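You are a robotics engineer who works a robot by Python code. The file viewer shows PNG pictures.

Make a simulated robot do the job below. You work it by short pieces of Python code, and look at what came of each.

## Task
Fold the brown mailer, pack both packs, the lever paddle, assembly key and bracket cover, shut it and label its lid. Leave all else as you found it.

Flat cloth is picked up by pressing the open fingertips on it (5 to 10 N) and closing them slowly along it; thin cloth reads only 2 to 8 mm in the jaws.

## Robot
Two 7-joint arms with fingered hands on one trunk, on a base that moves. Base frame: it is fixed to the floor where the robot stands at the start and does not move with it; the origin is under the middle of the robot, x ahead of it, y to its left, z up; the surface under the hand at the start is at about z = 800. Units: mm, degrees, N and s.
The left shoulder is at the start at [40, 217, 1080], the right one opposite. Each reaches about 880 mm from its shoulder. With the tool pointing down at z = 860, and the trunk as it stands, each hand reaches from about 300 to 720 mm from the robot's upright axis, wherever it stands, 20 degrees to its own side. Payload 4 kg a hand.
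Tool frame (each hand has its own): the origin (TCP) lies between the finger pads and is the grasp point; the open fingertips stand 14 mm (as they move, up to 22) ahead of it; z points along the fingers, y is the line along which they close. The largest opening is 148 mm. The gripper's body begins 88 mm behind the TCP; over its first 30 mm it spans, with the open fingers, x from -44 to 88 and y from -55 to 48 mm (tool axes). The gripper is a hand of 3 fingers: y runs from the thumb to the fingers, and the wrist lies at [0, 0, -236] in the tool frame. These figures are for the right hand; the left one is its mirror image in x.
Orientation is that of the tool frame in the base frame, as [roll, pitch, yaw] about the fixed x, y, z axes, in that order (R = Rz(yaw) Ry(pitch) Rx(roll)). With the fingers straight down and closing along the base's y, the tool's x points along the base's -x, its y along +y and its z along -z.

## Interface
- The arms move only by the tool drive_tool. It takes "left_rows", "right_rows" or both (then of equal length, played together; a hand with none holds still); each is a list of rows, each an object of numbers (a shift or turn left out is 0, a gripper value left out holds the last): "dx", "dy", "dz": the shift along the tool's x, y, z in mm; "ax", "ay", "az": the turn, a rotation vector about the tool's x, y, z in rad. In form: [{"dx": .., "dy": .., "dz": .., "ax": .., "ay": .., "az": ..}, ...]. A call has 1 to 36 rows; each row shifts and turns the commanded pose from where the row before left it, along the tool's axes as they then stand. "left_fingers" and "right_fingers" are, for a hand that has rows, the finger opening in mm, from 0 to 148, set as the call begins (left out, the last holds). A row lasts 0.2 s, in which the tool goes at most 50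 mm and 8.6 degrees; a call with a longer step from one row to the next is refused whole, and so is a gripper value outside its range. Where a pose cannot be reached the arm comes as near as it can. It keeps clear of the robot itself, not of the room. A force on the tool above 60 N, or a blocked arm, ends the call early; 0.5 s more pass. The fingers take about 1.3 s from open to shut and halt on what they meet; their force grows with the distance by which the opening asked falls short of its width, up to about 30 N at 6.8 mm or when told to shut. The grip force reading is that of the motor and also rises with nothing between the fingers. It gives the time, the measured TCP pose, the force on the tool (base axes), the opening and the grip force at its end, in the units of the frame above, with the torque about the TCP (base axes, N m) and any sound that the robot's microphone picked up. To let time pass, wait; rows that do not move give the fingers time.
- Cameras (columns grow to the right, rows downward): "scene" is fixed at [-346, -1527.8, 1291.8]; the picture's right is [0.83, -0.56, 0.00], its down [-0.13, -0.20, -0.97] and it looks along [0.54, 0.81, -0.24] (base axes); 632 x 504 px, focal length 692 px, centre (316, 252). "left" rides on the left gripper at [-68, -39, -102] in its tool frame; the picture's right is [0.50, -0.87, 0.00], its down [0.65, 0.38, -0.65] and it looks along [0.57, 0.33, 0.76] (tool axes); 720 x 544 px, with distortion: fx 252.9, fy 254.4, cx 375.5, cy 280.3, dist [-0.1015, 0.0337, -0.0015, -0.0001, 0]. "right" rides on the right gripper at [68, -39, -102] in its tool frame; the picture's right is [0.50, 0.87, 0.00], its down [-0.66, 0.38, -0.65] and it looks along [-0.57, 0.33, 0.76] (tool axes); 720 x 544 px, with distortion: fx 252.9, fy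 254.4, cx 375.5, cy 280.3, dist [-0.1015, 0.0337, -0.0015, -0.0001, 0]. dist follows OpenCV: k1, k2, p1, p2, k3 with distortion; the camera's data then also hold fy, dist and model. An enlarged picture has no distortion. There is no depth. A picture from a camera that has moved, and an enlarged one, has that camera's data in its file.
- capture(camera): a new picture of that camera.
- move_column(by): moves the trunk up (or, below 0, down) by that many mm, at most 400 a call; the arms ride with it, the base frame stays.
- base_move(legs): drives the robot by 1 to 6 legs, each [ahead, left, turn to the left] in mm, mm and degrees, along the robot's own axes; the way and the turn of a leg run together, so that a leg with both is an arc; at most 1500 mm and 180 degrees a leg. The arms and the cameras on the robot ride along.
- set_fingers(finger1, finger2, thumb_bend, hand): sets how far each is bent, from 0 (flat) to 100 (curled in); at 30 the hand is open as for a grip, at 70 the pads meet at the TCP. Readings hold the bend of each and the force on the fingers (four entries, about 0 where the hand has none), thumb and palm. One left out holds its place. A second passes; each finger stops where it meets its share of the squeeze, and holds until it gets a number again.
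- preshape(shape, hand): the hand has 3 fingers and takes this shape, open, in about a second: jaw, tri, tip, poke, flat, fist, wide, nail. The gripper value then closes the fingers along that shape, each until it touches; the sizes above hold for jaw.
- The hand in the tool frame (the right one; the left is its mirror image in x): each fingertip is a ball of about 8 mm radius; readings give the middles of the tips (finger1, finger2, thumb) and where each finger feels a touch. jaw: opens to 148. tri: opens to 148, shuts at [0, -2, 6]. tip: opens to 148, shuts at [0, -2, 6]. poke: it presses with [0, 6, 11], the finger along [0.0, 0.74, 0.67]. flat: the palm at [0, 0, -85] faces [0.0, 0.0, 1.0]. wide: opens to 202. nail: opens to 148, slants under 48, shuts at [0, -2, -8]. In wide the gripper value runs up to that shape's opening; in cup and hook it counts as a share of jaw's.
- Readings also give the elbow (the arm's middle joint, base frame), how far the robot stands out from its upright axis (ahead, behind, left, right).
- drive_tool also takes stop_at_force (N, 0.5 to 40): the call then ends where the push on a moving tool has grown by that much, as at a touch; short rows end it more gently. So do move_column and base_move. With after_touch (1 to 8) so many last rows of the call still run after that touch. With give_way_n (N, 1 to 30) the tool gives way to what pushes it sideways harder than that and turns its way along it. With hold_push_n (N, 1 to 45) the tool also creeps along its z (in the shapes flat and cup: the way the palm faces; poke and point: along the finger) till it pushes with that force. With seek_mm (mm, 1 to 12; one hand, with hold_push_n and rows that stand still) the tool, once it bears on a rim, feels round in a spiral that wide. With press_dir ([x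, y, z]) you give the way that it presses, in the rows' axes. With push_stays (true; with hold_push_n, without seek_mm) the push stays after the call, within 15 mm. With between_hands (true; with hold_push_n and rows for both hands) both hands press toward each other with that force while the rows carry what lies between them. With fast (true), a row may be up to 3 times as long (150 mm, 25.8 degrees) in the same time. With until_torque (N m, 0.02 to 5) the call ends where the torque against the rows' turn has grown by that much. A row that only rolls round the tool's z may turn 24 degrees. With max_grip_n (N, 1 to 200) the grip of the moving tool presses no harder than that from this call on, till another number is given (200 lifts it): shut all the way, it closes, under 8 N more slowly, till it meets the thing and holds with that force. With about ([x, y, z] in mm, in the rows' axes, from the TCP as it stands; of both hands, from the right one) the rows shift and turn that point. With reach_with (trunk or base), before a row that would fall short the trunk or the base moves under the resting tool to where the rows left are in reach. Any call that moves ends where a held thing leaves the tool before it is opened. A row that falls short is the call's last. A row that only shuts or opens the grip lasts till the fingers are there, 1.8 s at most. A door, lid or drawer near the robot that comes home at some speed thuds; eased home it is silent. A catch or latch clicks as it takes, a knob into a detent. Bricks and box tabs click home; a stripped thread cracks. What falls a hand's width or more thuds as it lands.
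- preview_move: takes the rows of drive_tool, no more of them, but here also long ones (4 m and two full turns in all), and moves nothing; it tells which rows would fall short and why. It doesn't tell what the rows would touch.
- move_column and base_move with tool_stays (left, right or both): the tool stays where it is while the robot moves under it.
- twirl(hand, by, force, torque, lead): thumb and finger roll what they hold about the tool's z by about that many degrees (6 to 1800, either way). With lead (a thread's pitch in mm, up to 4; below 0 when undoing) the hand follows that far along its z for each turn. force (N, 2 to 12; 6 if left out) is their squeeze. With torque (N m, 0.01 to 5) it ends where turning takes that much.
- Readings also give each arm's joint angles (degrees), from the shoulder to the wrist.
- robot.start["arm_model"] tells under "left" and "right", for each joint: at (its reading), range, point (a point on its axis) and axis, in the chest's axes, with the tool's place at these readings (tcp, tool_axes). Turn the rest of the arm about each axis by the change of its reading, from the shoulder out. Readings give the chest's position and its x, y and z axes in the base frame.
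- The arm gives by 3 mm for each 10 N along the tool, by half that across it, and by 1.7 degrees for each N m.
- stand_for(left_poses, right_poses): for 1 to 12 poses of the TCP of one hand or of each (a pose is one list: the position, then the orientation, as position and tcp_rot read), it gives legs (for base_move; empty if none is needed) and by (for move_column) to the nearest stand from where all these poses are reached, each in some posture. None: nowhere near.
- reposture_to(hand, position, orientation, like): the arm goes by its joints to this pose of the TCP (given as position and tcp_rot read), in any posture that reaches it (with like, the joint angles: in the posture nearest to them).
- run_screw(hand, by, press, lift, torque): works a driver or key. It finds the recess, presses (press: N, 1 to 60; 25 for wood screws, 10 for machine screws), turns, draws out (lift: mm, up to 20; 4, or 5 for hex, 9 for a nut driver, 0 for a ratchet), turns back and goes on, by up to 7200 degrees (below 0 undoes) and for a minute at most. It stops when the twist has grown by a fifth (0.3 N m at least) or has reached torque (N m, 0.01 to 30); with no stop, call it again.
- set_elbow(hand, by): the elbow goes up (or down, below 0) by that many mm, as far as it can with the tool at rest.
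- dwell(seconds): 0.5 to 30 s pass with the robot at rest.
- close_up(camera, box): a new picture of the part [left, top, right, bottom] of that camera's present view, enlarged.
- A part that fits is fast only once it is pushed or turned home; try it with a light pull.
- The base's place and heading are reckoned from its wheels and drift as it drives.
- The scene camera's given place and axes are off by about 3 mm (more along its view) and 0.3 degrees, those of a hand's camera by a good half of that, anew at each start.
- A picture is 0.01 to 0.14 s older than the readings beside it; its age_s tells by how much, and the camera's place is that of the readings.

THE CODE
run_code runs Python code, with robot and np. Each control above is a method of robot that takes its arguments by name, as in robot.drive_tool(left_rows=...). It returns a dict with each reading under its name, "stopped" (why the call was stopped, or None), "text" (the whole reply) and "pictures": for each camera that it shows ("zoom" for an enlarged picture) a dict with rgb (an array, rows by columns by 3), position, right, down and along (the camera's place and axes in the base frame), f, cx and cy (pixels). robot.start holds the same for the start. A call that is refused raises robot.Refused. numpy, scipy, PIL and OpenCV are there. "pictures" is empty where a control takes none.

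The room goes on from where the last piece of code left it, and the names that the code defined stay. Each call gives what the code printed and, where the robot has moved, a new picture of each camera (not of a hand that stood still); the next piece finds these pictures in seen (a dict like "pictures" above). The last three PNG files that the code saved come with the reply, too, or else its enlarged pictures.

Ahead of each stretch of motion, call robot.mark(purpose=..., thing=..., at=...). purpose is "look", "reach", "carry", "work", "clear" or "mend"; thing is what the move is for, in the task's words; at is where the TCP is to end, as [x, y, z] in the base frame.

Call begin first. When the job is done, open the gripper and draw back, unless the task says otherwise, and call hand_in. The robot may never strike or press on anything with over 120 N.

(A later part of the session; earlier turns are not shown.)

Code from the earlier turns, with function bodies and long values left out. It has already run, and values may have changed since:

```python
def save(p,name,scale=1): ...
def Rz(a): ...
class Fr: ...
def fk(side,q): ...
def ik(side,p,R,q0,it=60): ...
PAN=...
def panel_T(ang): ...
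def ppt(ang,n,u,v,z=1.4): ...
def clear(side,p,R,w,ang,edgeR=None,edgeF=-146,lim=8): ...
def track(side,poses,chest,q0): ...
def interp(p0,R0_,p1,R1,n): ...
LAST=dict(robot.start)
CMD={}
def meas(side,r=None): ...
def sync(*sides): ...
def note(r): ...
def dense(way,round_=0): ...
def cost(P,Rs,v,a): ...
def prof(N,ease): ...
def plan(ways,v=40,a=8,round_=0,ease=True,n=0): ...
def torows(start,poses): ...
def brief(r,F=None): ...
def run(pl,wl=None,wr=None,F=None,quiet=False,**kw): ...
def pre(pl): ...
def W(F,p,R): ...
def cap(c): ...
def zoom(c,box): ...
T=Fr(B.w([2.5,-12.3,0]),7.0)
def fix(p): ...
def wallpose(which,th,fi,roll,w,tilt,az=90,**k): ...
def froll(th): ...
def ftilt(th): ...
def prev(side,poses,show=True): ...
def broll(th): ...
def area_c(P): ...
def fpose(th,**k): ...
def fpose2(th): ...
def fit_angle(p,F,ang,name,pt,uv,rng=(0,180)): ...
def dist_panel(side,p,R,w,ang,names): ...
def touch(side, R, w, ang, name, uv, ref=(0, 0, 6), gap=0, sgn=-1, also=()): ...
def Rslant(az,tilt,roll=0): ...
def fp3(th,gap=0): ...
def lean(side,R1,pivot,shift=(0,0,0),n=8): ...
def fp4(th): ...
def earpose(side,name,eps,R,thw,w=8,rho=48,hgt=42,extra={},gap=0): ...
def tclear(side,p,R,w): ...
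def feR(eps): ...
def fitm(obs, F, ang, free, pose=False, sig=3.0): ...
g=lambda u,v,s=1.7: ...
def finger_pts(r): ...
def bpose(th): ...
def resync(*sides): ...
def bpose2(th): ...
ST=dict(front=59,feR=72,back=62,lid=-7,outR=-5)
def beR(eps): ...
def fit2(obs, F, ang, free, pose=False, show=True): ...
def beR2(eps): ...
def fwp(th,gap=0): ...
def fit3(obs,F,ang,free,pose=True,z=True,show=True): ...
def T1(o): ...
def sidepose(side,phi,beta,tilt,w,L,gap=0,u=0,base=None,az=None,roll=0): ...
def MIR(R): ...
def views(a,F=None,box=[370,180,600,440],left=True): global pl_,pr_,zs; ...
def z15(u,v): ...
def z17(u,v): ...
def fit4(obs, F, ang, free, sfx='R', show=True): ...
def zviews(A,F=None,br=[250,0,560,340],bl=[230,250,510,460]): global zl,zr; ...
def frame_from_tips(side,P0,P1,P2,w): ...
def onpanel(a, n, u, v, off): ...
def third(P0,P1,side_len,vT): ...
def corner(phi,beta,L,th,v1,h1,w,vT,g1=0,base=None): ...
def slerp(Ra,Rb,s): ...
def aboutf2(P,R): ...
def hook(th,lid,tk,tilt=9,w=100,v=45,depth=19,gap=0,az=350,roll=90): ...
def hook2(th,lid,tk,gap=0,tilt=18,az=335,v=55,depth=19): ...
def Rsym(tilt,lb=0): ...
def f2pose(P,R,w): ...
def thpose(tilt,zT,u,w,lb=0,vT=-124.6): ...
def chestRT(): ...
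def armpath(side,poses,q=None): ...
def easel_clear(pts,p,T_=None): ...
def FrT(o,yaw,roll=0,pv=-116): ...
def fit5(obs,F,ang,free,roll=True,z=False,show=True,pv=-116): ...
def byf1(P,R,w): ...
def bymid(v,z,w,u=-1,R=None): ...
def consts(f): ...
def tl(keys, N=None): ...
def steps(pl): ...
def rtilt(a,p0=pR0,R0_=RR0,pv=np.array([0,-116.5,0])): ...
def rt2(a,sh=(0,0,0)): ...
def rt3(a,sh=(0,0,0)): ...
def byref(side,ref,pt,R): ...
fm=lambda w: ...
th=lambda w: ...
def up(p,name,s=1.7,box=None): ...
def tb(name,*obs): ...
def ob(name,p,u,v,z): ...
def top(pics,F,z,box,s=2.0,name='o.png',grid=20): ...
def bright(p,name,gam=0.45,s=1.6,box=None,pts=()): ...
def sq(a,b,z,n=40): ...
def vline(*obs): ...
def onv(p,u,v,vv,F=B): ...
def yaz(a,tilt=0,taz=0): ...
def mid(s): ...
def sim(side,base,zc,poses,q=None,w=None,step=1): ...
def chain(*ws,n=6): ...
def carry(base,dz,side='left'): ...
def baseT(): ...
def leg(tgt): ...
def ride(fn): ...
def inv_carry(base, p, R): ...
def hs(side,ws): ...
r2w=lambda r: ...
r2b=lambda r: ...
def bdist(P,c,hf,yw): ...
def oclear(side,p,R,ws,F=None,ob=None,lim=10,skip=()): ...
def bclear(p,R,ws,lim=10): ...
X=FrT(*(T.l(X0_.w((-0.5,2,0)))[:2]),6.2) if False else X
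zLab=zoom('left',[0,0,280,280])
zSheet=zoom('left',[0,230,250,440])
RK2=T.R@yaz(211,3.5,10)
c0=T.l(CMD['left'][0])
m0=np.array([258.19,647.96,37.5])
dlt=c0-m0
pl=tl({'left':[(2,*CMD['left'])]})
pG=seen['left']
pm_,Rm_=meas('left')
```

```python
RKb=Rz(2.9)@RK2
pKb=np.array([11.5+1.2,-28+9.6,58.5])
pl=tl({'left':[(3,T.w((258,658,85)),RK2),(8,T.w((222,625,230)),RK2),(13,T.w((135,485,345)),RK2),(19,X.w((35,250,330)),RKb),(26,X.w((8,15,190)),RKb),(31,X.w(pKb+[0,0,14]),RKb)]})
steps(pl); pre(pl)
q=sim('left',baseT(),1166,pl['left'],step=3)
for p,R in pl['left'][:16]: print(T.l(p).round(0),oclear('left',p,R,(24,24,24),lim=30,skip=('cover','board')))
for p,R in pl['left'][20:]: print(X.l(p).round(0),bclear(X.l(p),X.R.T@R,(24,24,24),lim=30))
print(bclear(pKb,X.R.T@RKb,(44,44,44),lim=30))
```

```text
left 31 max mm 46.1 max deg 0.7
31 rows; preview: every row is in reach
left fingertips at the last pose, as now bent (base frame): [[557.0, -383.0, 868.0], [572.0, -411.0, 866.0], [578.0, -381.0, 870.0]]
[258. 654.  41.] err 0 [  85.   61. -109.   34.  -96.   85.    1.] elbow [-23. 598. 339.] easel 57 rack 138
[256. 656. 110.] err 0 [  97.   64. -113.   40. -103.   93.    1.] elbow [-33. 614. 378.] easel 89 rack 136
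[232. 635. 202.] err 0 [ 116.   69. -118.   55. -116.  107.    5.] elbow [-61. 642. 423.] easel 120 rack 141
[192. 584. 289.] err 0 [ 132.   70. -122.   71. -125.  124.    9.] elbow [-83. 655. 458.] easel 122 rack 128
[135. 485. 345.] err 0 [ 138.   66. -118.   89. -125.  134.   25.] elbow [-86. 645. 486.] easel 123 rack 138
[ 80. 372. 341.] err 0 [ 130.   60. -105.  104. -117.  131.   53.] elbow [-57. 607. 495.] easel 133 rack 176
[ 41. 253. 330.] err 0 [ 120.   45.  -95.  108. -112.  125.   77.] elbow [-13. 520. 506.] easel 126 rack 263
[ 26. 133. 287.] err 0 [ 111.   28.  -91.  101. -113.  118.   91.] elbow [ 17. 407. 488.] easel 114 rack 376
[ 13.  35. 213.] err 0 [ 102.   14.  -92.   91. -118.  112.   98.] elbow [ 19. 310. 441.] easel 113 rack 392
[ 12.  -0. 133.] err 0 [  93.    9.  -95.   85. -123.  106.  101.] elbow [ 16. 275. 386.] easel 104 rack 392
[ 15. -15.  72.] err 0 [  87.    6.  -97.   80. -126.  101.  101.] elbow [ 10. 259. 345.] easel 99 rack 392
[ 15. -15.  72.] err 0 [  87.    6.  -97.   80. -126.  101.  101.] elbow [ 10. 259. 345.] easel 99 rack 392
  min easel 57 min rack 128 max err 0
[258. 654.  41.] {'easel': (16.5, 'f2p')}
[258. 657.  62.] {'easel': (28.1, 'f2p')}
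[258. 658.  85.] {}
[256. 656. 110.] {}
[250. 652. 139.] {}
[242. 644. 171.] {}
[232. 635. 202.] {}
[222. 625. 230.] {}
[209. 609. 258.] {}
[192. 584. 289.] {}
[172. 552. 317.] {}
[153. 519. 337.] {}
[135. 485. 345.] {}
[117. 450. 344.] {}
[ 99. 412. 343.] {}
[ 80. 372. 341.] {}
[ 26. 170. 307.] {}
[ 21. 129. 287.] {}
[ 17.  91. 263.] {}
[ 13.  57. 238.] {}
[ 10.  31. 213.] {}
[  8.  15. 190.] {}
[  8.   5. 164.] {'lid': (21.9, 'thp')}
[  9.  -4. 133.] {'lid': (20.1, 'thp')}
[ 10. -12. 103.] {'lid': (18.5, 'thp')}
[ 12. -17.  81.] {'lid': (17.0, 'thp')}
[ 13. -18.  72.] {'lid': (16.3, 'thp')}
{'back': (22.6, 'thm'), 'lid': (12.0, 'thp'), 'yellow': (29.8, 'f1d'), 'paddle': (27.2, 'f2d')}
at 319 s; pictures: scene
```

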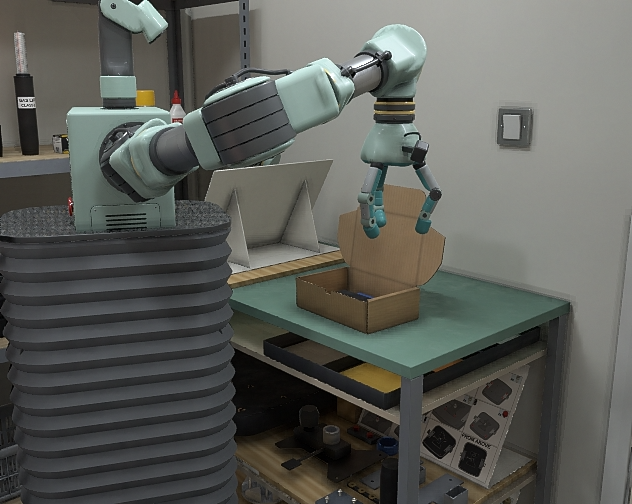

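```python
robot.mark(purpose='carry',thing='assembly key',at=[float(x) for x in X.w(pKb)])
r=run(pl,F=X)
pL=seen['left']
top([pL],X,42,(-90,90,-120,120),s=3.0,name='o1.png')
top([pL],X,64,(-90,90,-120,120),s=3.0,name='o2.png')
```

```text
t 326.4 stopped: None
  left pos [ 568.5 -388.6  871.5] box [ 15.98 -17.73  71.5 ] err [ 3.19  1.02 -1.  ] 0.3 F [0.4, 0.4, 0.2] T [0.01, -0.01, 0.0] w 23.0 g 13.3 ff [8.7, 15.1, 0.0, 0.0, 8.9, 0.0]
  right pos [ 325.7 -747.4 1088.6] box [-264.15 -348.21  288.6 ] err [ 0.2  0.5 -0.2] 0.0 F [0.6, -0.3, 0.9] T [0.01, -0.04, 0.02] w 68.8 g 0.1 ff [0.0, 0.1, 0.0, 0.1, 0.0, 0.0]
  | left_touch: [[-5.1, 1.9, 5.1], [16.2, 6.2, 5.0], [4.2, -8.3, 2.7]]
  | left joints allow a turn about the tool's z of: [280.0, -90.0]
at 326 s; pictures: scene, left, o1.png, o2.png
```

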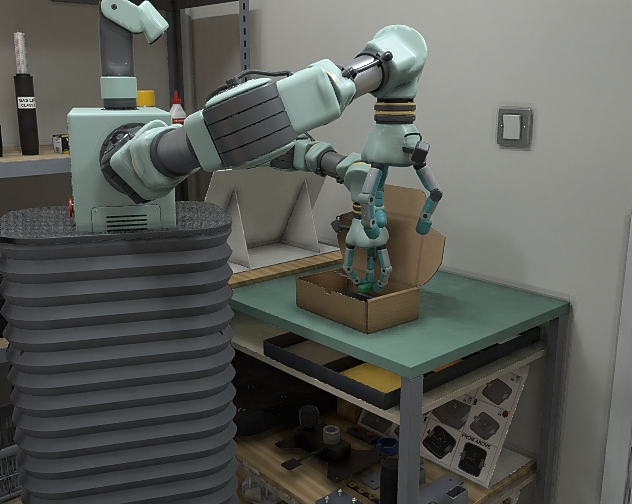

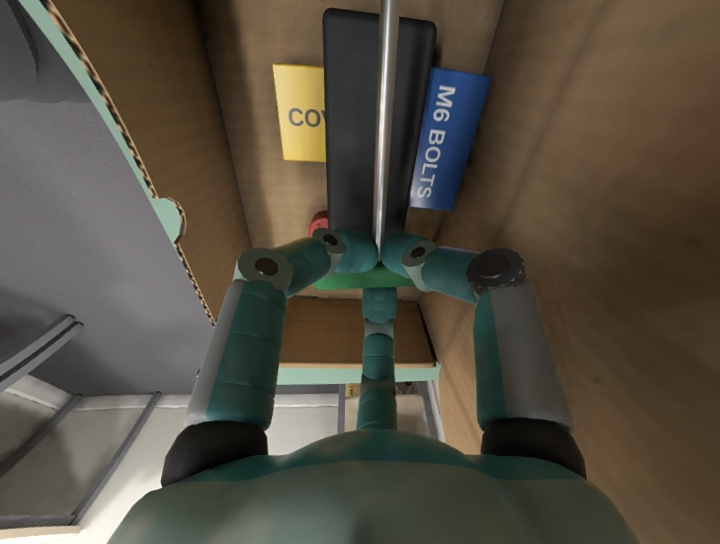

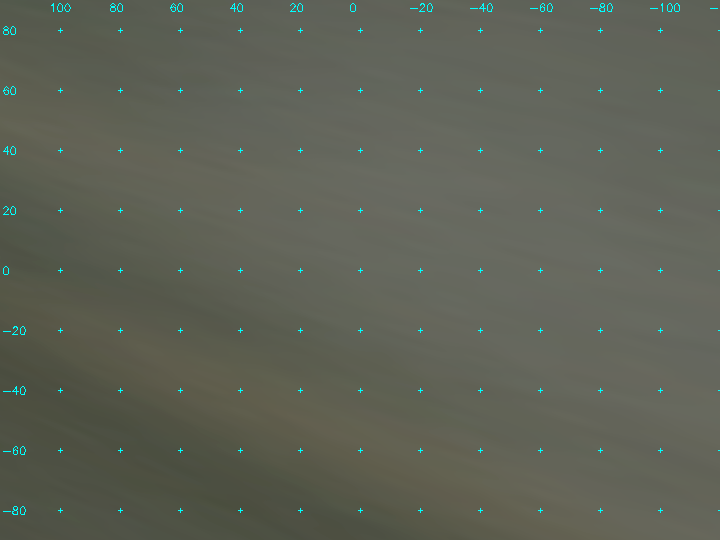

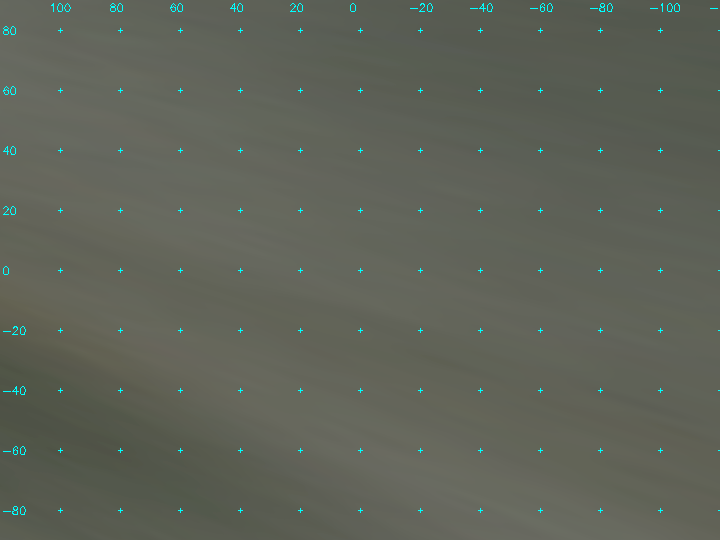

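```python
pL=seen['left']
top([pL],X,42,(-90,90,-120,120),s=3.0,name='o1.png')
top([pL],X,64,(-90,90,-120,120),s=3.0,name='o2.png')
z=zoom('scene',[320,250,410,320])
print(LAST['left_fingertips'])
# shaft width in the picture at two rows: now and at pick-up
for P_ in (pG,pL):
    im=P_['rgb'].astype(float).mean(2)
    for row in (30,120,220): print(row,np.round(im[row,365:412]).astype(int).tolist())
```

```text
[[-9.0, 1.4, 0.7], [20.2, 7.7, 5.8], [0.6, -12.9, 3.2]]
30 [87, 88, 89, 85, 84, 85, 82, 81, 80, 80, 78, 78, 78, 78, 79, 78, 78, 78, 80, 77, 75, 73, 69, 72, 74, 78, 81, 85, 88, 86, 86, 88, 87, 90, 89, 91, 89, 91, 90, 66, 46, 42, 42, 40, 38, 35, 34]
120 [55, 54, 54, 53, 53, 53, 53, 54, 52, 51, 52, 49, 51, 61, 66, 66, 71, 89, 123, 137, 109, 90, 88, 91, 91, 94, 95, 100, 69, 23, 19, 30, 31, 30, 31, 30, 34, 33, 36, 38, 38, 42, 46, 52, 55, 56, 60]
220 [14, 13, 14, 13, 29, 54, 68, 82, 140, 205, 187, 118, 82, 72, 69, 66, 49, 24, 17, 18, 19, 20, 24, 26, 33, 45, 53, 57, 57, 57, 52, 50, 45, 37, 33, 33, 34, 33, 32, 29, 25, 28, 29, 29, 30, 30, 33]
30 [47, 47, 47, 46, 46, 46, 47, 46, 47, 47, 46, 46, 46, 45, 65, 67, 67, 74, 100, 123, 141, 190, 230, 193, 132, 105, 96, 91, 86, 83, 80, 79, 82, 49, 45, 46, 46, 47, 48, 48, 47, 49, 48, 49, 46, 47, 47]
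120 [50, 51, 49, 49, 51, 51, 50, 50, 51, 51, 49, 67, 79, 86, 138, 210, 220, 232, 239, 177, 127, 105, 91, 82, 79, 76, 73, 48, 45, 47, 47, 47, 47, 48, 46, 45, 44, 40, 37, 31, 27, 24, 20, 20, 17, 17, 17]
220 [25, 24, 23, 21, 22, 21, 19, 28, 56, 72, 79, 108, 158, 159, 181, 197, 125, 72, 63, 54, 37, 22, 23, 22, 22, 24, 22, 19, 18, 17, 16, 14, 13, 9, 11, 12, 13, 11, 9, 9, 22, 44, 44, 45, 45, 45, 45]
at 326 s; pictures: o1.png, o2.png
```

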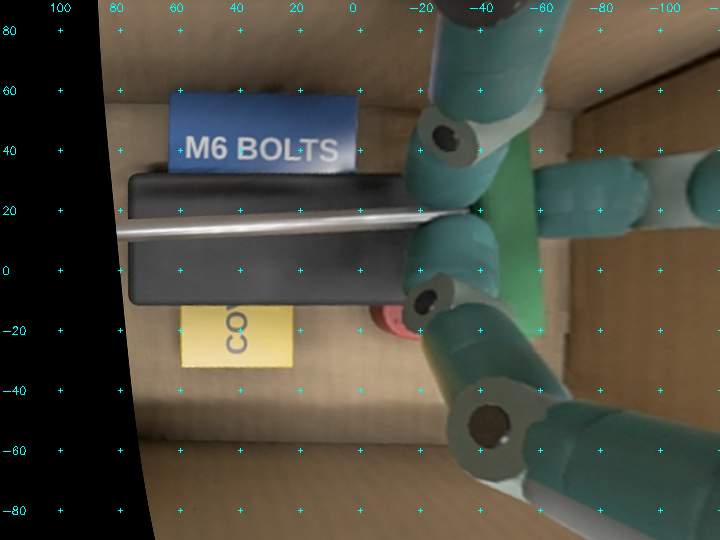

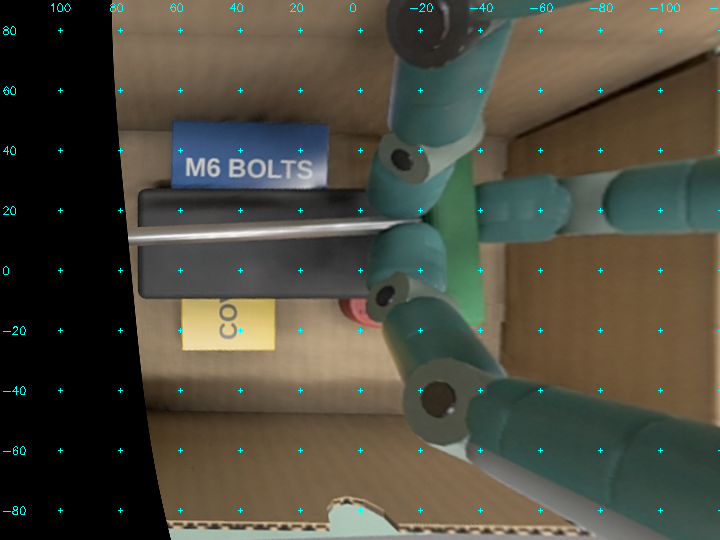

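```python
c0=X.l(CMD['left'][0]); RKc=Rz(-2.5)@CMD['left'][1]
pl=tl({'left':[(2,X.w(c0+[-5.5,0,-10]),RKc),(8,X.w(c0+[-5.5,0,-29]),RKc)]})
r=run(pl,F=X,stop_at_force=2.5)
```

```text
t 328.8 stopped: stopped in row 8 (left hand): the force on the tool changed by as much as was asked; the commanded pose now lies on the row's line, as far along as the tool got
  left pos [ 561.8 -388.5  844.3] box [  9.33 -16.91  44.3 ] err [1.96 1.71 0.8 ] 0.2 F [-0.6, -0.7, 0.5] T [-0.06, -0.05, 0.01] w 23.2 g 14.1 ff [8.9, 13.5, 0.1, 0.1, 7.7, 0.0]
  right pos [ 325.6 -747.5 1088.6] box [-264.26 -348.3   288.6 ] err [ 0.1  0.4 -0.2] 0.0 F [-0.8, -1.1, -0.3] T [0.01, -0.01, 0.0] w 68.8 g 0.0 ff [0.0, 0.0, 0.1, 0.0, 0.1, 0.0]
  | left_touch: [[-5.1, 2.7, 4.1], [14.6, 7.5, 5.4], [4.2, -9.4, 3.2]]
  | left joints allow a turn about the tool's z of: [280.0, -90.0]
  | stopped in row 8 (left hand): the force on the tool changed by as much as was asked; the commanded pose now lies on the row's line, as far along as the tool got
at 329 s; pictures: scene, left
```

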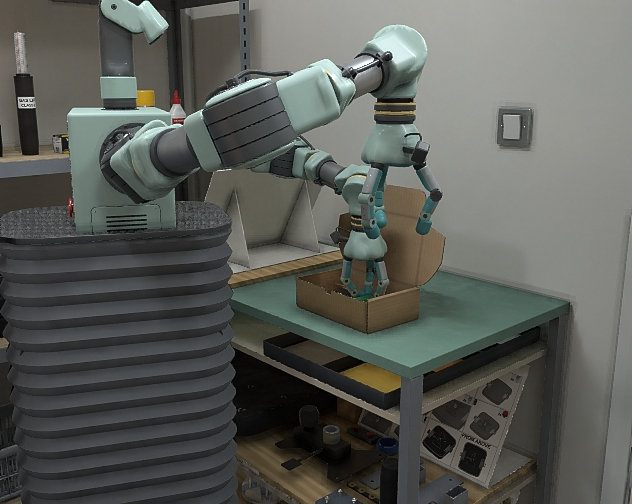

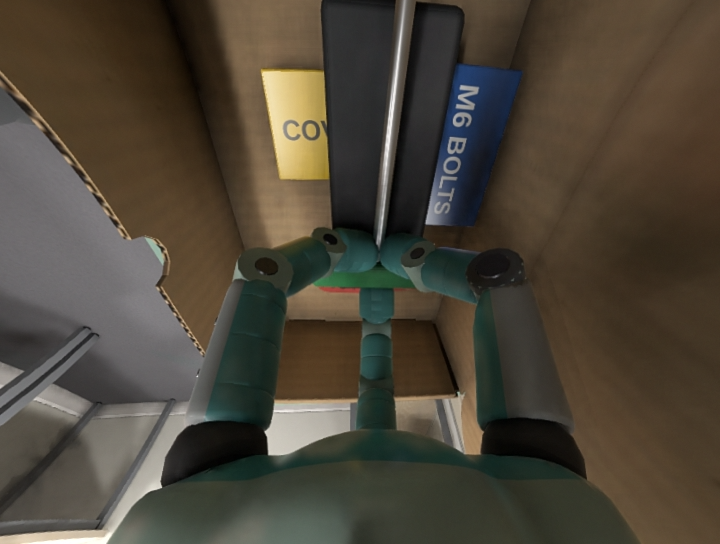

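```python
for k,v in PAN.items(): print(k,v)
print(ST)
save(zSheet['rgb'],'o1.png') if False else None
from PIL import Image
Image.fromarray(zSheet['rgb']).rotate(180).save('o1.png'); Image.fromarray(zLab['rgb']).save('o2.png')
```

```text
floor (None, None, [(-74, 115), (74, 115), (74, -115), (-74, -115)])
front ('floor', ((-74, 0), (0, 1)), [(-141, 112.5), (-74, 112.5), (-74, -112.5), (-141, -112.5)])
back ('floor', ((74, 0), (0, -1)), [(74, 112.5), (142, 112.5), (142, -112.5), (74, -112.5)])
lid ('back', ((142, 0), (0, -1)), [(142, 104), (286, 104), (286, -104), (142, -104)])
tuck ('lid', ((286, 0), (0, -1)), [(286, 99), (330, 99), (343, 92), (348, 80), (348, -80), (343, -92), (330, -99), (286, -99)])
feL ('front', ((0, 112.5), (1, 0)), [(-76, 112.5), (-139, 112.5), (-136, 156), (-123, 182), (-76, 182)])
beL ('back', ((0, 112.5), (1, 0)), [(77, 112.5), (141, 112.5), (138, 157), (125, 182), (77, 182)])
outL ('floor', ((0, 115), (1, 0)), [(-75, 115), (-75, 183), (76, 183), (76, 115)])
spL ('outL', ((0, 183), (1, 0)), [(-71, 183), (-71, 189.5), (71, 189.5), (71, 183)])
inL ('spL', ((0, 189.5), (1, 0)), [(-71, 189.5), (-68, 256), (68, 256), (71, 189.5)])
dustL ('lid', ((0, 104), (1, 0)), [(144, 104), (148, 120), (160, 136), (182, 152), (206, 163), (260, 163), (279, 104)])
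feR ('front', ((0, -112.5), (-1, 0)), [(-76, -112.5), (-139, -112.5), (-136, -156), (-123, -182), (-76, -182)])
beR ('back', ((0, -112.5), (-1, 0)), [(77, -112.5), (141, -112.5), (138, -157), (125, -182), (77, -182)])
outR ('floor', ((0, -115), (-1, 0)), [(-75, -115), (-75, -183), (76, -183), (76, -115)])
spR ('outR', ((0, -183), (-1, 0)), [(-71, -183), (-71, -189.5), (71, -189.5), (71, -183)])
inR ('spR', ((0, -189.5), (-1, 0)), [(-71, -189.5), (-68, -256), (68, -256), (71, -189.5)])
dustR ('lid', ((0, -104), (-1, 0)), [(144, -104), (148, -120), (160, -136), (182, -152), (206, -163), (260, -163), (279, -104)])
{'front': 85, 'feR': 90, 'back': 88, 'lid': -7, 'outR': 90, 'beR': 90, 'spR': 80, 'inR': 100, 'tuck': 0, 'feL': 90, 'beL': 90, 'outL': 90, 'spL': 80, 'inL': 100}
at 329 s; pictures: o1.png, o2.png
```

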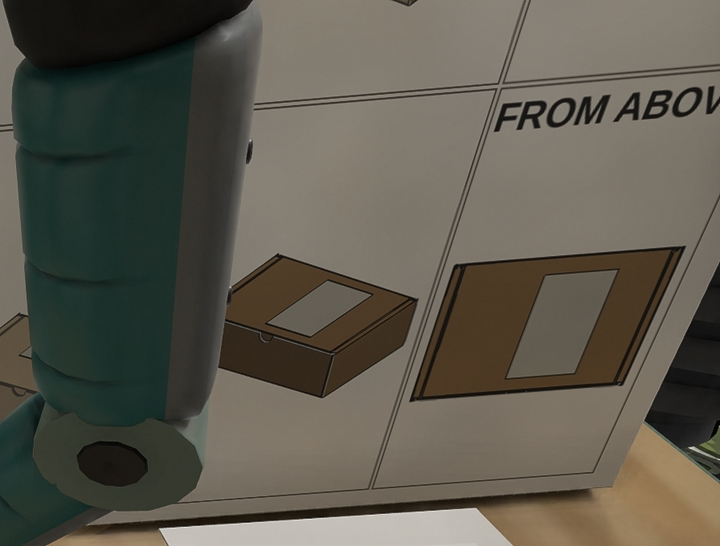

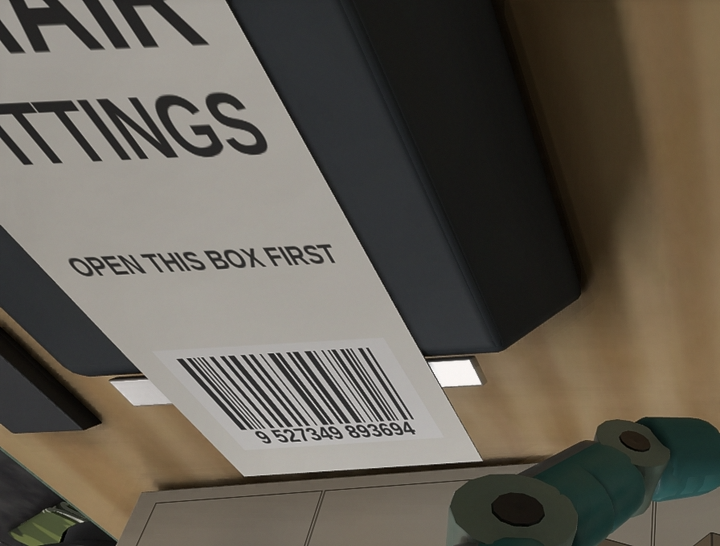

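```python
F2={'left':np.array([0.866,0.5,0]),'right':np.array([-0.866,0.5,0])}
def basis(z,f):
    z=z/np.linalg.norm(z); f=f-(f@z)*z; f/=np.linalg.norm(f); return np.column_stack([f,np.cross(z,f),z])
def LA(theta,flap=None,tuck=0,base=None):
    A=dict(base or ST); A['lid']=180-theta-A['back']
    if flap is not None: A['dustL']=A['dustR']=flap
    A['tuck']=tuck; return A
def flap_pose(side,A,a=106,d=42,gam=35,lean=0,back=0,off=3.1):
    n='dustL' if side=='left' else 'dustR'; sg=1 if side=='left' else -1
    Rp,tp=panel_T(A)[n]; ah,dh,nn=Rp[:,0],sg*Rp[:,1],Rp[:,2]
    c=Rp@np.array([142+a,sg*(104+d),1.4])+tp
    z=-(np.cos(np.radians(gam))*ah+np.sin(np.radians(gam))*dh)
    z2=np.cos(np.radians(lean))*z+np.sin(np.radians(lean))*nn      # lean>0: wrist toward the flap's outer side
    R=basis(z2,nn)@basis(np.array([0,0,1.]),F2[side]).T
    p=c-R@(off*F2[side]+[0,0,6])-back*R[:,2]
    return p,R
A_=LA(99,0); print(A_['lid'],ppt(A_,'lid',142,0),ppt(A_,'lid',286,0),ppt(A_,'outL',0,183),ppt(A_,'spL',0,186),ppt(A_,'inL',0,195),ppt(A_,'inL',0,250),ppt(A_,'front',-141,0))
def seqF(side,g0=25,g1=35,l1=10):
    out=[flap_pose(side,LA(99,0),gam=g0,back=70),flap_pose(side,LA(99,0),gam=g0)]
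    for f,th_ in ((30,96),(60,90),(92,82)): out.append(flap_pose(side,LA(th_,f),gam=g0+(g1-g0)*f/92))
    for th_ in (70,58,45): out.append(flap_pose(side,LA(th_,92),gam=g1,lean=l1*(82-th_)/37))
    out.append(flap_pose(side,LA(45,88),gam=g1,lean=l1,back=60))
    return out
for base,zc in (((-555,0,0),1165),((-555,0,0),1100),((-520,0,0),1165)):
    print(base,zc)
    for side in ('left','right'):
        ps=[W(X,*x) for x in seqF(side)]
        q=sim(side,base,zc,chain(CMD[side] if side=='right' else (X.w((-10,60,280)),T.R@yaz(180)),ps[0],n=5)[-5:]+ps[1:])
```

```text
l 85 rack 481
[-16. 110. 139.] err 330 [  67.   13. -146.    3. -120.  163. -171.] elbow [-194.  282.  206.] easel 30 rack 438
[-29. 111. 115.] err 369 [  63.   18. -146.    3. -120.  163. -171.] elbow [-212.  310.  187.] easel -19 rack 388
[-87. 126. 126.] err 71 [ 112.  -22. -146.  143. -163.  125. -154.] elbow [-199.   64.  467.] easel 294 rack 574
  min easel -19 min rack 388 max err 369
[-192. -308.  279.] err 0 [ 121.   68.  -97.  124. -106.  116.   51.] elbow [-373. -544.  448.] easel 729 rack 1007
[-117. -275.  270.] err 0 [ 115.   60.  -98.  110. -102.  106.   28.] elbow [-325. -518.  450.] easel 698 rack 1007
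[ -42. -242.  260.] err 0 [109.  50. -98.  92. -96. 100.  -1.] elbow [-272. -477.  447.] easel 673 rack 1007
[  33. -209.  251.] err 0 [104.  36. -99.  66. -91. 104. -38.] elbow [-213. -408.  441.] easel 649 rack 1007
[ 107. -176.  242.] err 19 [ 102.   11. -119.   17.  -74.  119.  -91.] elbow [-159. -262.  428.] easel 623 rack 1007
[  98. -146.  179.] err 2 [  94.    7. -122.   11.  -71.  117.  -93.] elbow [-151. -234.  380.] easel 591 rack 985
[  69. -141.  182.] err 0 [ 107.   30. -119.   74.  -70.   65.  -15.] elbow [-200. -379.  451.] easel 582 rack 979
[  40. -126.  180.] err 0 [ 120.   29. -134.  103. -104.   39.   67.] elbow [-223. -376.  515.] easel 549 rack 948
[  17. -102.  173.] err 0 [ 118.   18. -132.  117. -148.   71.  128.] elbow [-196. -310.  515.] easel 489 rack 885
[  -3. -102.  158.] err 28 [ 121.    7. -146.  128. -163.   78.  159.] elbow [-194. -246.  536.] easel 496 rack 886
[ -19. -102.  139.] err 76 [ 119.   -9. -146.  137. -163.   99.  171.] elbow [-193. -141.  519.] easel 482 rack 844
[ -32. -102.  115.] err 118 [ 113.  -22. -146.  141. -163.  119.  171.] elbow [-201.  -65.  472.] easel 490 rack 826
[ -90. -116.  126.] err 74 [ 111.  -22. -146.  143. -163.  130.  171.] elbow [-198.  -65.  461.] easel 489 rack 832
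  min easel 482 min rack 826 max err 118
(-555, 0, 0) 1100
[ 18.  87. 272.] err 0 [ 116.   16. -100.   63. -102.  116.   -3.] elbow [-192.  289.  453.] easel 198 rack 494
[ 41. 111. 265.] err 0 [ 113.   18. -100.   57.  -99.  114.  -21.] elbow [-188.  302.  437.] easel 179 rack 481
[ 65. 134. 257.] err 0 [ 111.   18. -101.   45.  -96.  117.  -45.] elbow [-181.  298.  422.] easel 169 rack 485
[ 89. 157. 249.] err 2 [ 107.    8. -116.   14.  -88.  130.  -84.] elbow [-165.  238.  400.] easel 192 rack 545
[112. 181. 242.] err 42 [ 109.   10. -126.   17.  -66.  123.  -93.] elbow [-168.  257.  404.] easel 179 rack 526
[102. 151. 179.] err 15 [ 103.    8. -137.   17.  -56.  118.  -92.] elbow [-157.  245.  365.] easel 166 rack 538
[ 73. 147. 182.] err 0 [ 120.   24. -137.   69.  -46.   66.  -30.] elbow [-212.  346.  457.] easel 163 rack 437
[ 44. 133. 180.] err 0 [ 133.   24. -146.  100.  -73.   31.   47.] elbow [-253.  347.  519.] easel 204 rack 436
[ 20. 109. 173.] err 0 [ 136.   12. -145.  117. -132.   49.  135.] elbow [-248.  273.  543.] easel 279 rack 510
[  0. 110. 158.] err 12 [ 129.   15. -143.  130. -163.   71.  149.] elbow [-226.  296.  509.] easel 244 rack 487
[-16. 110. 139.] err 65 [ 128.   -1. -146.  140. -163.   93.  171.] elbow [-217.  191.  509.] easel 291 rack 574
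[-29. 111. 115.] err 94 [ 122.  -22. -146.  143. -163.  116.  171.] elbow [-223.   64.  458.] easel 297 rack 574
[-87. 126. 126.] err 37 [ 122.  -22. -146.  143. -163.  126.  171.] elbow [-222.   64.  455.] easel 294 rack 574
  min easel 163 min rack 436 max err 94
[-192. -308.  279.] err 0 [ 128.   64.  -96.  117. -105.  127.   44.] elbow [-370. -533.  414.] easel 729 rack 1007
[-117. -275.  270.] err 0 [ 121.   57.  -96.  104. -101.  116.   22.] elbow [-324. -507.  415.] easel 698 rack 1007
[ -42. -242.  260.] err 0 [115.  47. -96.  87. -97. 110.  -6.] elbow [-272. -465.  412.] easel 673 rack 1007
[  33. -209.  251.] err 0 [110.  33. -99.  59. -93. 113. -43.] elbow [-214. -392.  409.] easel 649 rack 1007
[ 107. -176.  242.] err 39 [ 106.    6. -122.    7.  -77.  132. -100.] elbow [-162. -233.  391.] easel 623 rack 1007
[  98. -146.  179.] err 10 [  99.    3. -135.    3.  -66.  130. -100.] elbow [-152. -216.  338.] easel 591 rack 985
[  69. -141.  182.] err 148 [  87.   -3. -146.    3. -106.  163. -147.] elbow [-155. -184.  259.] easel 570 rack 967
[  40. -126.  180.] err 169 [  85.   -4. -146.    3. -121.  163. -156.] elbow [-157. -174.  248.] easel 549 rack 948
[  17. -102.  173.] err 181 [  81.  -10. -146.    3. -131.  163. -155.] elbow [-168. -135.  223.] easel 470 rack 884
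[  -3. -102.  158.] err 253 [  81.    4. -146.    3. -125.  163. -171.] elbow [-159. -225.  222.] easel 503 rack 901
[ -19. -102.  139.] err 284 [  77.    6. -146.    3. -126.  163. -171.] elbow [-167. -240.  194.] easel 510 rack 907
[ -32. -102.  115.] err 318 [  71.    9. -146.    3. -126.  163. -171.] elbow [-181. -256.  160.] easel 510 rack 913
[ -90. -116.  126.] err 29 [ 123.  -22. -146.  143. -163.  121. -153.] elbow [-226.  -65.  464.] easel 492 rack 832
  min easel 470 min rack 832 max err 318
(-520, 0, 0) 1165
[ 18.  87. 272.] err 0 [ 110.   23.  -97.   82. -104.  107.   13.] elbow [-154.  331.  481.] easel 184 rack 452
[ 41. 111. 265.] err 0 [ 107.   26.  -97.   77. -101.  104.   -5.] elbow [-156.  350.  465.] easel 162 rack 433
[ 65. 134. 257.] err 0 [105.  27. -97.  68. -97. 104. -27.] elbow [-155.  358.  451.] easel 147 rack 425
[ 89. 157. 249.] err 0 [103.  26. -98.  55. -93. 108. -52.] elbow [-148.  348.  439.] easel 139 rack 435
[112. 181. 242.] err 0 [ 100.   18. -103.   29.  -92.  121.  -87.] elbow [-130.  300.  425.] easel 151 rack 483
[102. 151. 179.] err 0 [ 95.  22. -98.  44. -90. 107. -72.] elbow [-133.  324.  391.] easel 112 rack 459
[ 73. 147. 182.] err 0 [ 94.  38. -91.  83. -98.  81. -10.] elbow [-177.  419.  386.] easel 83 rack 364
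[ 44. 133. 180.] err 0 [  94.   43.  -94.  111. -129.   75.   51.] elbow [-194.  442.  388.] easel 95 rack 341
[ 20. 109. 173.] err 0 [ 100.   31. -107.  125. -163.   98.  103.] elbow [-156.  377.  415.] easel 111 rack 406
[  0. 110. 158.] err 42 [ 123.    7. -146.  136. -163.   84.  161.] elbow [-162.  244.  543.] easel 274 rack 539
[-16. 110. 139.] err 76 [ 119.  -13. -146.  143. -163.  106.  171.] elbow [-164.  117.  518.] easel 291 rack 574
[-29. 111. 115.] err 98 [ 111.  -22. -146.  143. -163.  126.  171.] elbow [-163.   64.  462.] easel 297 rack 574
[-87. 126. 126.] err 59 [ 107.  -22. -146.  143. -163.  137.  171.] elbow [-157.   64.  441.] easel 294 rack 574
  min easel 83 min rack 341 max err 98
[-192. -308.  279.] err 0 [ 123.   71.  -97.  130. -105.  118.   54.] elbow [-359. -553.  443.] easel 725 rack 1007
[-117. -275.  270.] err 0 [ 117.   63.  -98.  118. -101.  106.   32.] elbow [-311. -531.  448.] easel 698 rack 1007
[ -42. -242.  260.] err 0 [111.  54. -98. 101. -96.  99.   5.] elbow [-257. -495.  447.] easel 673 rack 1007
[  33. -209.  251.] err 0 [106.  42. -99.  78. -90. 100. -30.] elbow [-199. -437.  442.] easel 649 rack 1007
[ 107. -176.  242.] err 0 [ 101.   21. -104.   37.  -87.  115.  -79.] elbow [-136. -319.  430.] easel 623 rack 1007
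[  98. -146.  179.] err 0 [  96.   23. -100.   48.  -86.  103.  -67.] elbow [-136. -333.  396.] easel 591 rack 985
[  69. -141.  182.] err 0 [ 96.  38. -96.  85. -95.  77.  -5.] elbow [-178. -419.  398.] easel 582 rack 979
[  40. -126.  180.] err 0 [  99.   41.  -99.  112. -128.   72.   58.] elbow [-191. -435.  407.] easel 549 rack 948
[  17. -102.  173.] err 0 [ 101.   28. -108.  124. -163.  100.  106.] elbow [-151. -364.  421.] easel 489 rack 885
[  -3. -102.  158.] err 33 [ 123.    4. -146.  135. -163.   84.  164.] elbow [-163. -223.  546.] easel 493 rack 881
[ -19. -102.  139.] err 77 [ 119.  -15. -146.  143. -163.  107.  171.] elbow [-166. -109.  516.] easel 486 rack 847
[ -32. -102.  115.] err 98 [ 111.  -22. -146.  143. -163.  126.  171.] elbow [-163.  -65.  461.] easel 481 rack 832
[ -90. -116.  126.] err 63 [ 107.  -22. -146.  143. -163.  138.  171.] elbow [-157.  -65.  440.] easel 476 rack 832
  min easel 476 min rack 832 max err 98
at 329 s; pictures: none, as the robot has not moved
```

```python
print([ (j['range']) for j in robot.start['arm_model']['left']['joints']] if 'joints' in robot.start['arm_model']['left'] else robot.start['arm_model']['left'].keys())
print(A_['lid'],ppt(A_,'lid',142,0).round(1),ppt(A_,'lid',286,0).round(1),ppt(A_,'outL',0,183).round(1),ppt(A_,'spL',0,186).round(1),ppt(A_,'inL',0,195).round(1),ppt(A_,'inL',0,250).round(1),ppt(A_,'front',-141,0).round(1))
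def simq(side,base,zc,poses,q):
    Rc_=T.R@Rz(base[2]); pc_=T.w((base[0],base[1],zc-800))+Rc_@np.array([3,0,0]); q=np.array(q,float); Q=[];E=[]
    for p,R in poses:
        o=ik(side,Rc_.T@(p-pc_),Rc_.T@R,q); q=np.array(o[0] if isinstance(o,tuple) else o); f=fk(side,q)
        Q.append(q); E.append(np.linalg.norm(pc_+Rc_@f[0]-p))
    return np.array(Q),np.array(E)
def seqF(side,g0,g1,g2,l1,th_end=45):
    out=[flap_pose(side,LA(99,0),gam=g0,back=60),flap_pose(side,LA(99,0),gam=g0)]
    for f,th_ in ((30,96),(60,90),(92,82)): out.append(flap_pose(side,LA(th_,f),gam=g0+(g1-g0)*f/92,lean=l1*f/92))
    for k in (1,2,3): out.append(flap_pose(side,LA(82-(82-th_end)*k/3,92),gam=g1+(g2-g1)*k/3,lean=l1))
    out.append(flap_pose(side,LA(th_end,88),gam=g2,lean=l1,back=50))
    return out
import itertools
qs=[110,23,-97,82,-104,107,13]
for bu,zc,(g0,g1,g2,l1) in itertools.product((-480,-510,-540),(1100,1165,1240),((10,10,10,0),(10,10,10,20),(10,5,0,20),(0,0,0,0))):
    ps=chain((X.w((-10,60,280)),T.R@yaz(180)),*[W(X,*x) for x in seqF('left',g0,g1,g2,l1)],n=3)
    Q,E=simq('left',(bu,4,0),zc,ps,qs)
    print(bu,zc,(g0,g1,g2,l1),'err',E.max().round(),'j4',Q[:,3].min().round(),Q[:,3].max().round(),'j5min',Q[:,4].min().round(),'j6',Q[:,5].min().round(),Q[:,5].max().round(),'j7',Q[:,6].min().round(),Q[:,6].max().round(),'j2',Q[:,1].min().round(),'end',Q[-4].round())
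```

```text
dict_keys(['at', 'range', 'point', 'axis', 'slides', 'tcp', 'tool_axes'])
-7 [76.4  0.  69.4] [ 98.9   0.  211.6] [  0.  115.   69.4] [  0.  112.   69.9] [  0.  108.6  65. ] [  0.  108.6  10. ] [-79.8   0.   68.1]
-480 1100 (10, 10, 10, 0) err 81.0 j4 48.0 143.0 j5min -163.0 j6 83.0 123.0 j7 -73.0 171.0 j2 -5.0 end [ 129.   -4. -146.  143. -163.   92.  171.]
-480 1100 (10, 10, 10, 20) err 112.0 j4 48.0 143.0 j5min -163.0 j6 81.0 123.0 j7 -73.0 171.0 j2 12.0 end [ 127.   12. -146.  143. -163.   92.  171.]
-480 1100 (10, 5, 0, 20) err 69.0 j4 48.0 143.0 j5min -163.0 j6 80.0 123.0 j7 -73.0 114.0 j2 18.0 end [  98.   47. -108.  143. -163.   81.  114.]
-480 1100 (0, 0, 0, 0) err 48.0 j4 45.0 143.0 j5min -163.0 j6 94.0 126.0 j7 -76.0 137.0 j2 11.0 end [ 119.   20. -128.  143. -163.   94.  137.]
-480 1165 (10, 10, 10, 0) err 34.0 j4 55.0 143.0 j5min -163.0 j6 78.0 113.0 j7 -65.0 171.0 j2 -13.0 end [ 118.   -9. -146.  143. -163.  101.  171.]
-480 1165 (10, 10, 10, 20) err 74.0 j4 55.0 143.0 j5min -163.0 j6 78.0 113.0 j7 -65.0 171.0 j2 0.0 end [ 118.    0. -146.  143. -163.  100.  171.]
-480 1165 (10, 5, 0, 20) err 74.0 j4 55.0 143.0 j5min -163.0 j6 77.0 113.0 j7 -65.0 122.0 j2 21.0 end [  94.   44. -119.  143. -163.   81.  122.]
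-480 1165 (0, 0, 0, 0) err 39.0 j4 53.0 143.0 j5min -163.0 j6 78.0 117.0 j7 -65.0 167.0 j2 1.0 end [ 120.    4. -146.  142. -163.   85.  163.]
-480 1240 (10, 10, 10, 0) err 69.0 j4 59.0 143.0 j5min -163.0 j6 76.0 112.0 j7 -59.0 171.0 j2 -20.0 end [ 106.  -14. -146.  139. -163.  105.  171.]
-480 1240 (10, 10, 10, 20) err 111.0 j4 59.0 143.0 j5min -163.0 j6 72.0 111.0 j7 -59.0 171.0 j2 -14.0 end [ 108.   -8. -146.  143. -163.  105.  171.]
-480 1240 (10, 5, 0, 20) err 119.0 j4 59.0 143.0 j5min -163.0 j6 72.0 104.0 j7 -59.0 166.0 j2 16.0 end [ 106.   18. -146.  143. -163.   87.  161.]
-480 1240 (0, 0, 0, 0) err 41.0 j4 57.0 143.0 j5min -163.0 j6 76.0 108.0 j7 -58.0 171.0 j2 -7.0 end [ 109.   -2. -146.  137. -163.   90.  169.]
-510 1100 (10, 10, 10, 0) err 42.0 j4 23.0 143.0 j5min -163.0 j6 79.0 133.0 j7 -93.0 170.0 j2 -2.0 end [ 128.    1. -146.  143. -163.   88.  166.]
-510 1100 (10, 10, 10, 20) err 115.0 j4 23.0 143.0 j5min -163.0 j6 77.0 133.0 j7 -93.0 159.0 j2 7.0 end [ 124.   23. -146.  143. -163.   84.  159.]
-510 1100 (10, 5, 0, 20) err 22.0 j4 23.0 143.0 j5min -163.0 j6 77.0 133.0 j7 -93.0 106.0 j2 7.0 end [  93.   48. -101.  140. -163.   78.  106.]
-510 1100 (0, 0, 0, 0) err 13.0 j4 13.0 143.0 j5min -160.0 j6 75.0 140.0 j7 -102.0 134.0 j2 -2.0 end [ 119.   21. -129.  138. -160.   88.  134.]
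-510 1165 (10, 10, 10, 0) err 43.0 j4 38.0 143.0 j5min -163.0 j6 79.0 119.0 j7 -77.0 171.0 j2 -9.0 end [ 118.   -6. -146.  140. -163.   94.  171.]
-510 1165 (10, 10, 10, 20) err 103.0 j4 38.0 143.0 j5min -163.0 j6 74.0 119.0 j7 -77.0 171.0 j2 7.0 end [ 118.    7. -146.  143. -163.   94.  171.]
-510 1165 (10, 5, 0, 20) err 52.0 j4 38.0 143.0 j5min -163.0 j6 74.0 119.0 j7 -77.0 109.0 j2 14.0 end [  84.   47. -104.  138. -163.   77.  109.]
-510 1165 (0, 0, 0, 0) err 23.0 j4 34.0 143.0 j5min -163.0 j6 80.0 122.0 j7 -79.0 159.0 j2 6.0 end [ 119.    7. -146.  136. -163.   80.  159.]
-510 1240 (10, 10, 10, 0) err 67.0 j4 43.0 143.0 j5min -163.0 j6 70.0 109.0 j7 -70.0 171.0 j2 -15.0 end [ 107.  -10. -146.  134. -163.   98.  171.]
-510 1240 (10, 10, 10, 20) err 127.0 j4 43.0 143.0 j5min -163.0 j6 70.0 109.0 j7 -70.0 171.0 j2 -5.0 end [ 108.   -1. -146.  143. -163.   99.  171.]
-510 1240 (10, 5, 0, 20) err 96.0 j4 43.0 142.0 j5min -163.0 j6 69.0 109.0 j7 -70.0 116.0 j2 16.0 end [  78.   45. -112.  134. -163.   74.  116.]
-510 1240 (0, 0, 0, 0) err 36.0 j4 40.0 141.0 j5min -163.0 j6 70.0 112.0 j7 -70.0 163.0 j2 0.0 end [ 108.    3. -146.  131. -163.   84.  163.]
-540 1100 (10, 10, 10, 0) err 32.0 j4 21.0 143.0 j5min -163.0 j6 41.0 123.0 j7 -89.0 162.0 j2 3.0 end [ 127.    5. -146.  137. -163.   83.  161.]
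-540 1100 (10, 10, 10, 20) err 71.0 j4 21.0 143.0 j5min -163.0 j6 23.0 123.0 j7 -89.0 146.0 j2 3.0 end [  96.   46. -110.  140. -163.   78.  114.]
-540 1100 (10, 5, 0, 20) err 32.0 j4 21.0 140.0 j5min -163.0 j6 23.0 123.0 j7 -89.0 146.0 j2 3.0 end [ 108.   43. -120.  133. -163.   63.  121.]
-540 1100 (0, 0, 0, 0) err 34.0 j4 23.0 139.0 j5min -156.0 j6 41.0 129.0 j7 -87.0 155.0 j2 -1.0 end [ 131.   10. -146.  132. -156.   64.  155.]
-540 1165 (10, 10, 10, 0) err 40.0 j4 5.0 143.0 j5min -163.0 j6 41.0 130.0 j7 -101.0 169.0 j2 -5.0 end [ 118.   -1. -146.  134. -163.   88.  168.]
-540 1165 (10, 10, 10, 20) err 139.0 j4 5.0 143.0 j5min -163.0 j6 22.0 130.0 j7 -101.0 156.0 j2 -1.0 end [ 114.   23. -146.  143. -163.   84.  155.]
-540 1165 (10, 5, 0, 20) err 32.0 j4 5.0 139.0 j5min -163.0 j6 22.0 130.0 j7 -101.0 144.0 j2 -1.0 end [  80.   47.  -99.  131. -163.   72.  104.]
-540 1165 (0, 0, 0, 0) err 253.0 j4 3.0 78.0 j5min -142.0 j6 112.0 163.0 j7 -171.0 24.0 j2 -22.0 end [  68.    4. -146.    3. -126.  163. -171.]
-540 1240 (10, 10, 10, 0) err 343.0 j4 3.0 83.0 j5min -137.0 j6 102.0 163.0 j7 -171.0 31.0 j2 -21.0 end [  54.   12. -146.    3. -117.  163. -171.]
-540 1240 (10, 10, 10, 20) err 364.0 j4 3.0 83.0 j5min -122.0 j6 102.0 163.0 j7 -171.0 31.0 j2 -9.0 end [  56.   20. -146.    3. -109.  163. -171.]
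-540 1240 (10, 5, 0, 20) err 342.0 j4 3.0 83.0 j5min -122.0 j6 102.0 163.0 j7 -171.0 31.0 j2 -10.0 end [  57.   18. -146.    3. -107.  163. -171.]
-540 1240 (0, 0, 0, 0) err 32.0 j4 3.0 135.0 j5min -163.0 j6 41.0 124.0 j7 -97.0 159.0 j2 -7.0 end [ 107.    6. -146.  125. -163.   79.  159.]
at 329 s; pictures: none, as the robot has not moved
```

```python
pUp=X.w((20,70,290))
robot.mark(purpose='clear',thing='assembly key',at=[float(x) for x in pUp])
c0=X.l(CMD['left'][0]); Rn=CMD['left'][1]
pl=tl({'left':[(1,X.w(c0+[0,0,0.2]),Rn),(3,X.w(c0+[0,0,2]),Rn),(6,X.w(c0+[0,1,45]),Rn),(10,X.w((8,15,180)),T.R@yaz(195)),(14,pUp,T.R@yaz(170))]})
steps(pl)
for p,R in pl['left']: print(X.l(p).round(0),clear('left',X.l(p),X.R.T@R,46,ST,lim=15))
```

```text
left 14 max mm 40.8 max deg 8.3
[  9. -17.  44.] {'lid': (12.5, 'thp')}
[  9. -17.  45.] {'lid': (12.6, 'thp')}
[  9. -17.  46.] {'lid': (12.8, 'thp')}
[  9. -17.  54.] {'lid': (14.0, 'thp')}
[  9. -16.  71.] {}
[  9. -16.  89.] {}
[  9. -13. 109.] {}
[  8.  -5. 131.] {}
[  8.   5. 155.] {}
[  8.  15. 180.] {}
[ 10.  29. 211.] {}
[ 15.  47. 247.] {}
[ 18.  63. 277.] {}
[ 20.  70. 290.] {}
at 329 s; pictures: none, as the robot has not moved
```

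```python
r=run(pl,wl=44,F=X)
zPre=zoom('left',[200,40,560,340])
```

```text
t 333.0 stopped: None
  left pos [ 562.4 -300.6 1092.9] box [ 19.42  70.41 292.9 ] err [-0.62  0.35  2.9 ] 0.1 F [0.5, -0.6, -0.2] T [0.0, -0.01, 0.01] w 44.2 g 0.1 ff [0.0, 0.0, 0.1, 0.0, 0.0, 0.0]
  right pos [ 325.8 -747.8 1088.4] box [-264.09 -348.62  288.4 ] err [ 0.3  0.1 -0.4] 0.0 F [-0.6, 0.5, -0.5] T [0.02, 0.0, -0.01] w 68.8 g 0.0 ff [0.0, 0.0, 0.0, 0.0, 0.1, 0.0]
  | left joints allow a turn about the tool's z of: [220.0, -150.0]
at 333 s; pictures: scene, left, 599_zoom.png
```

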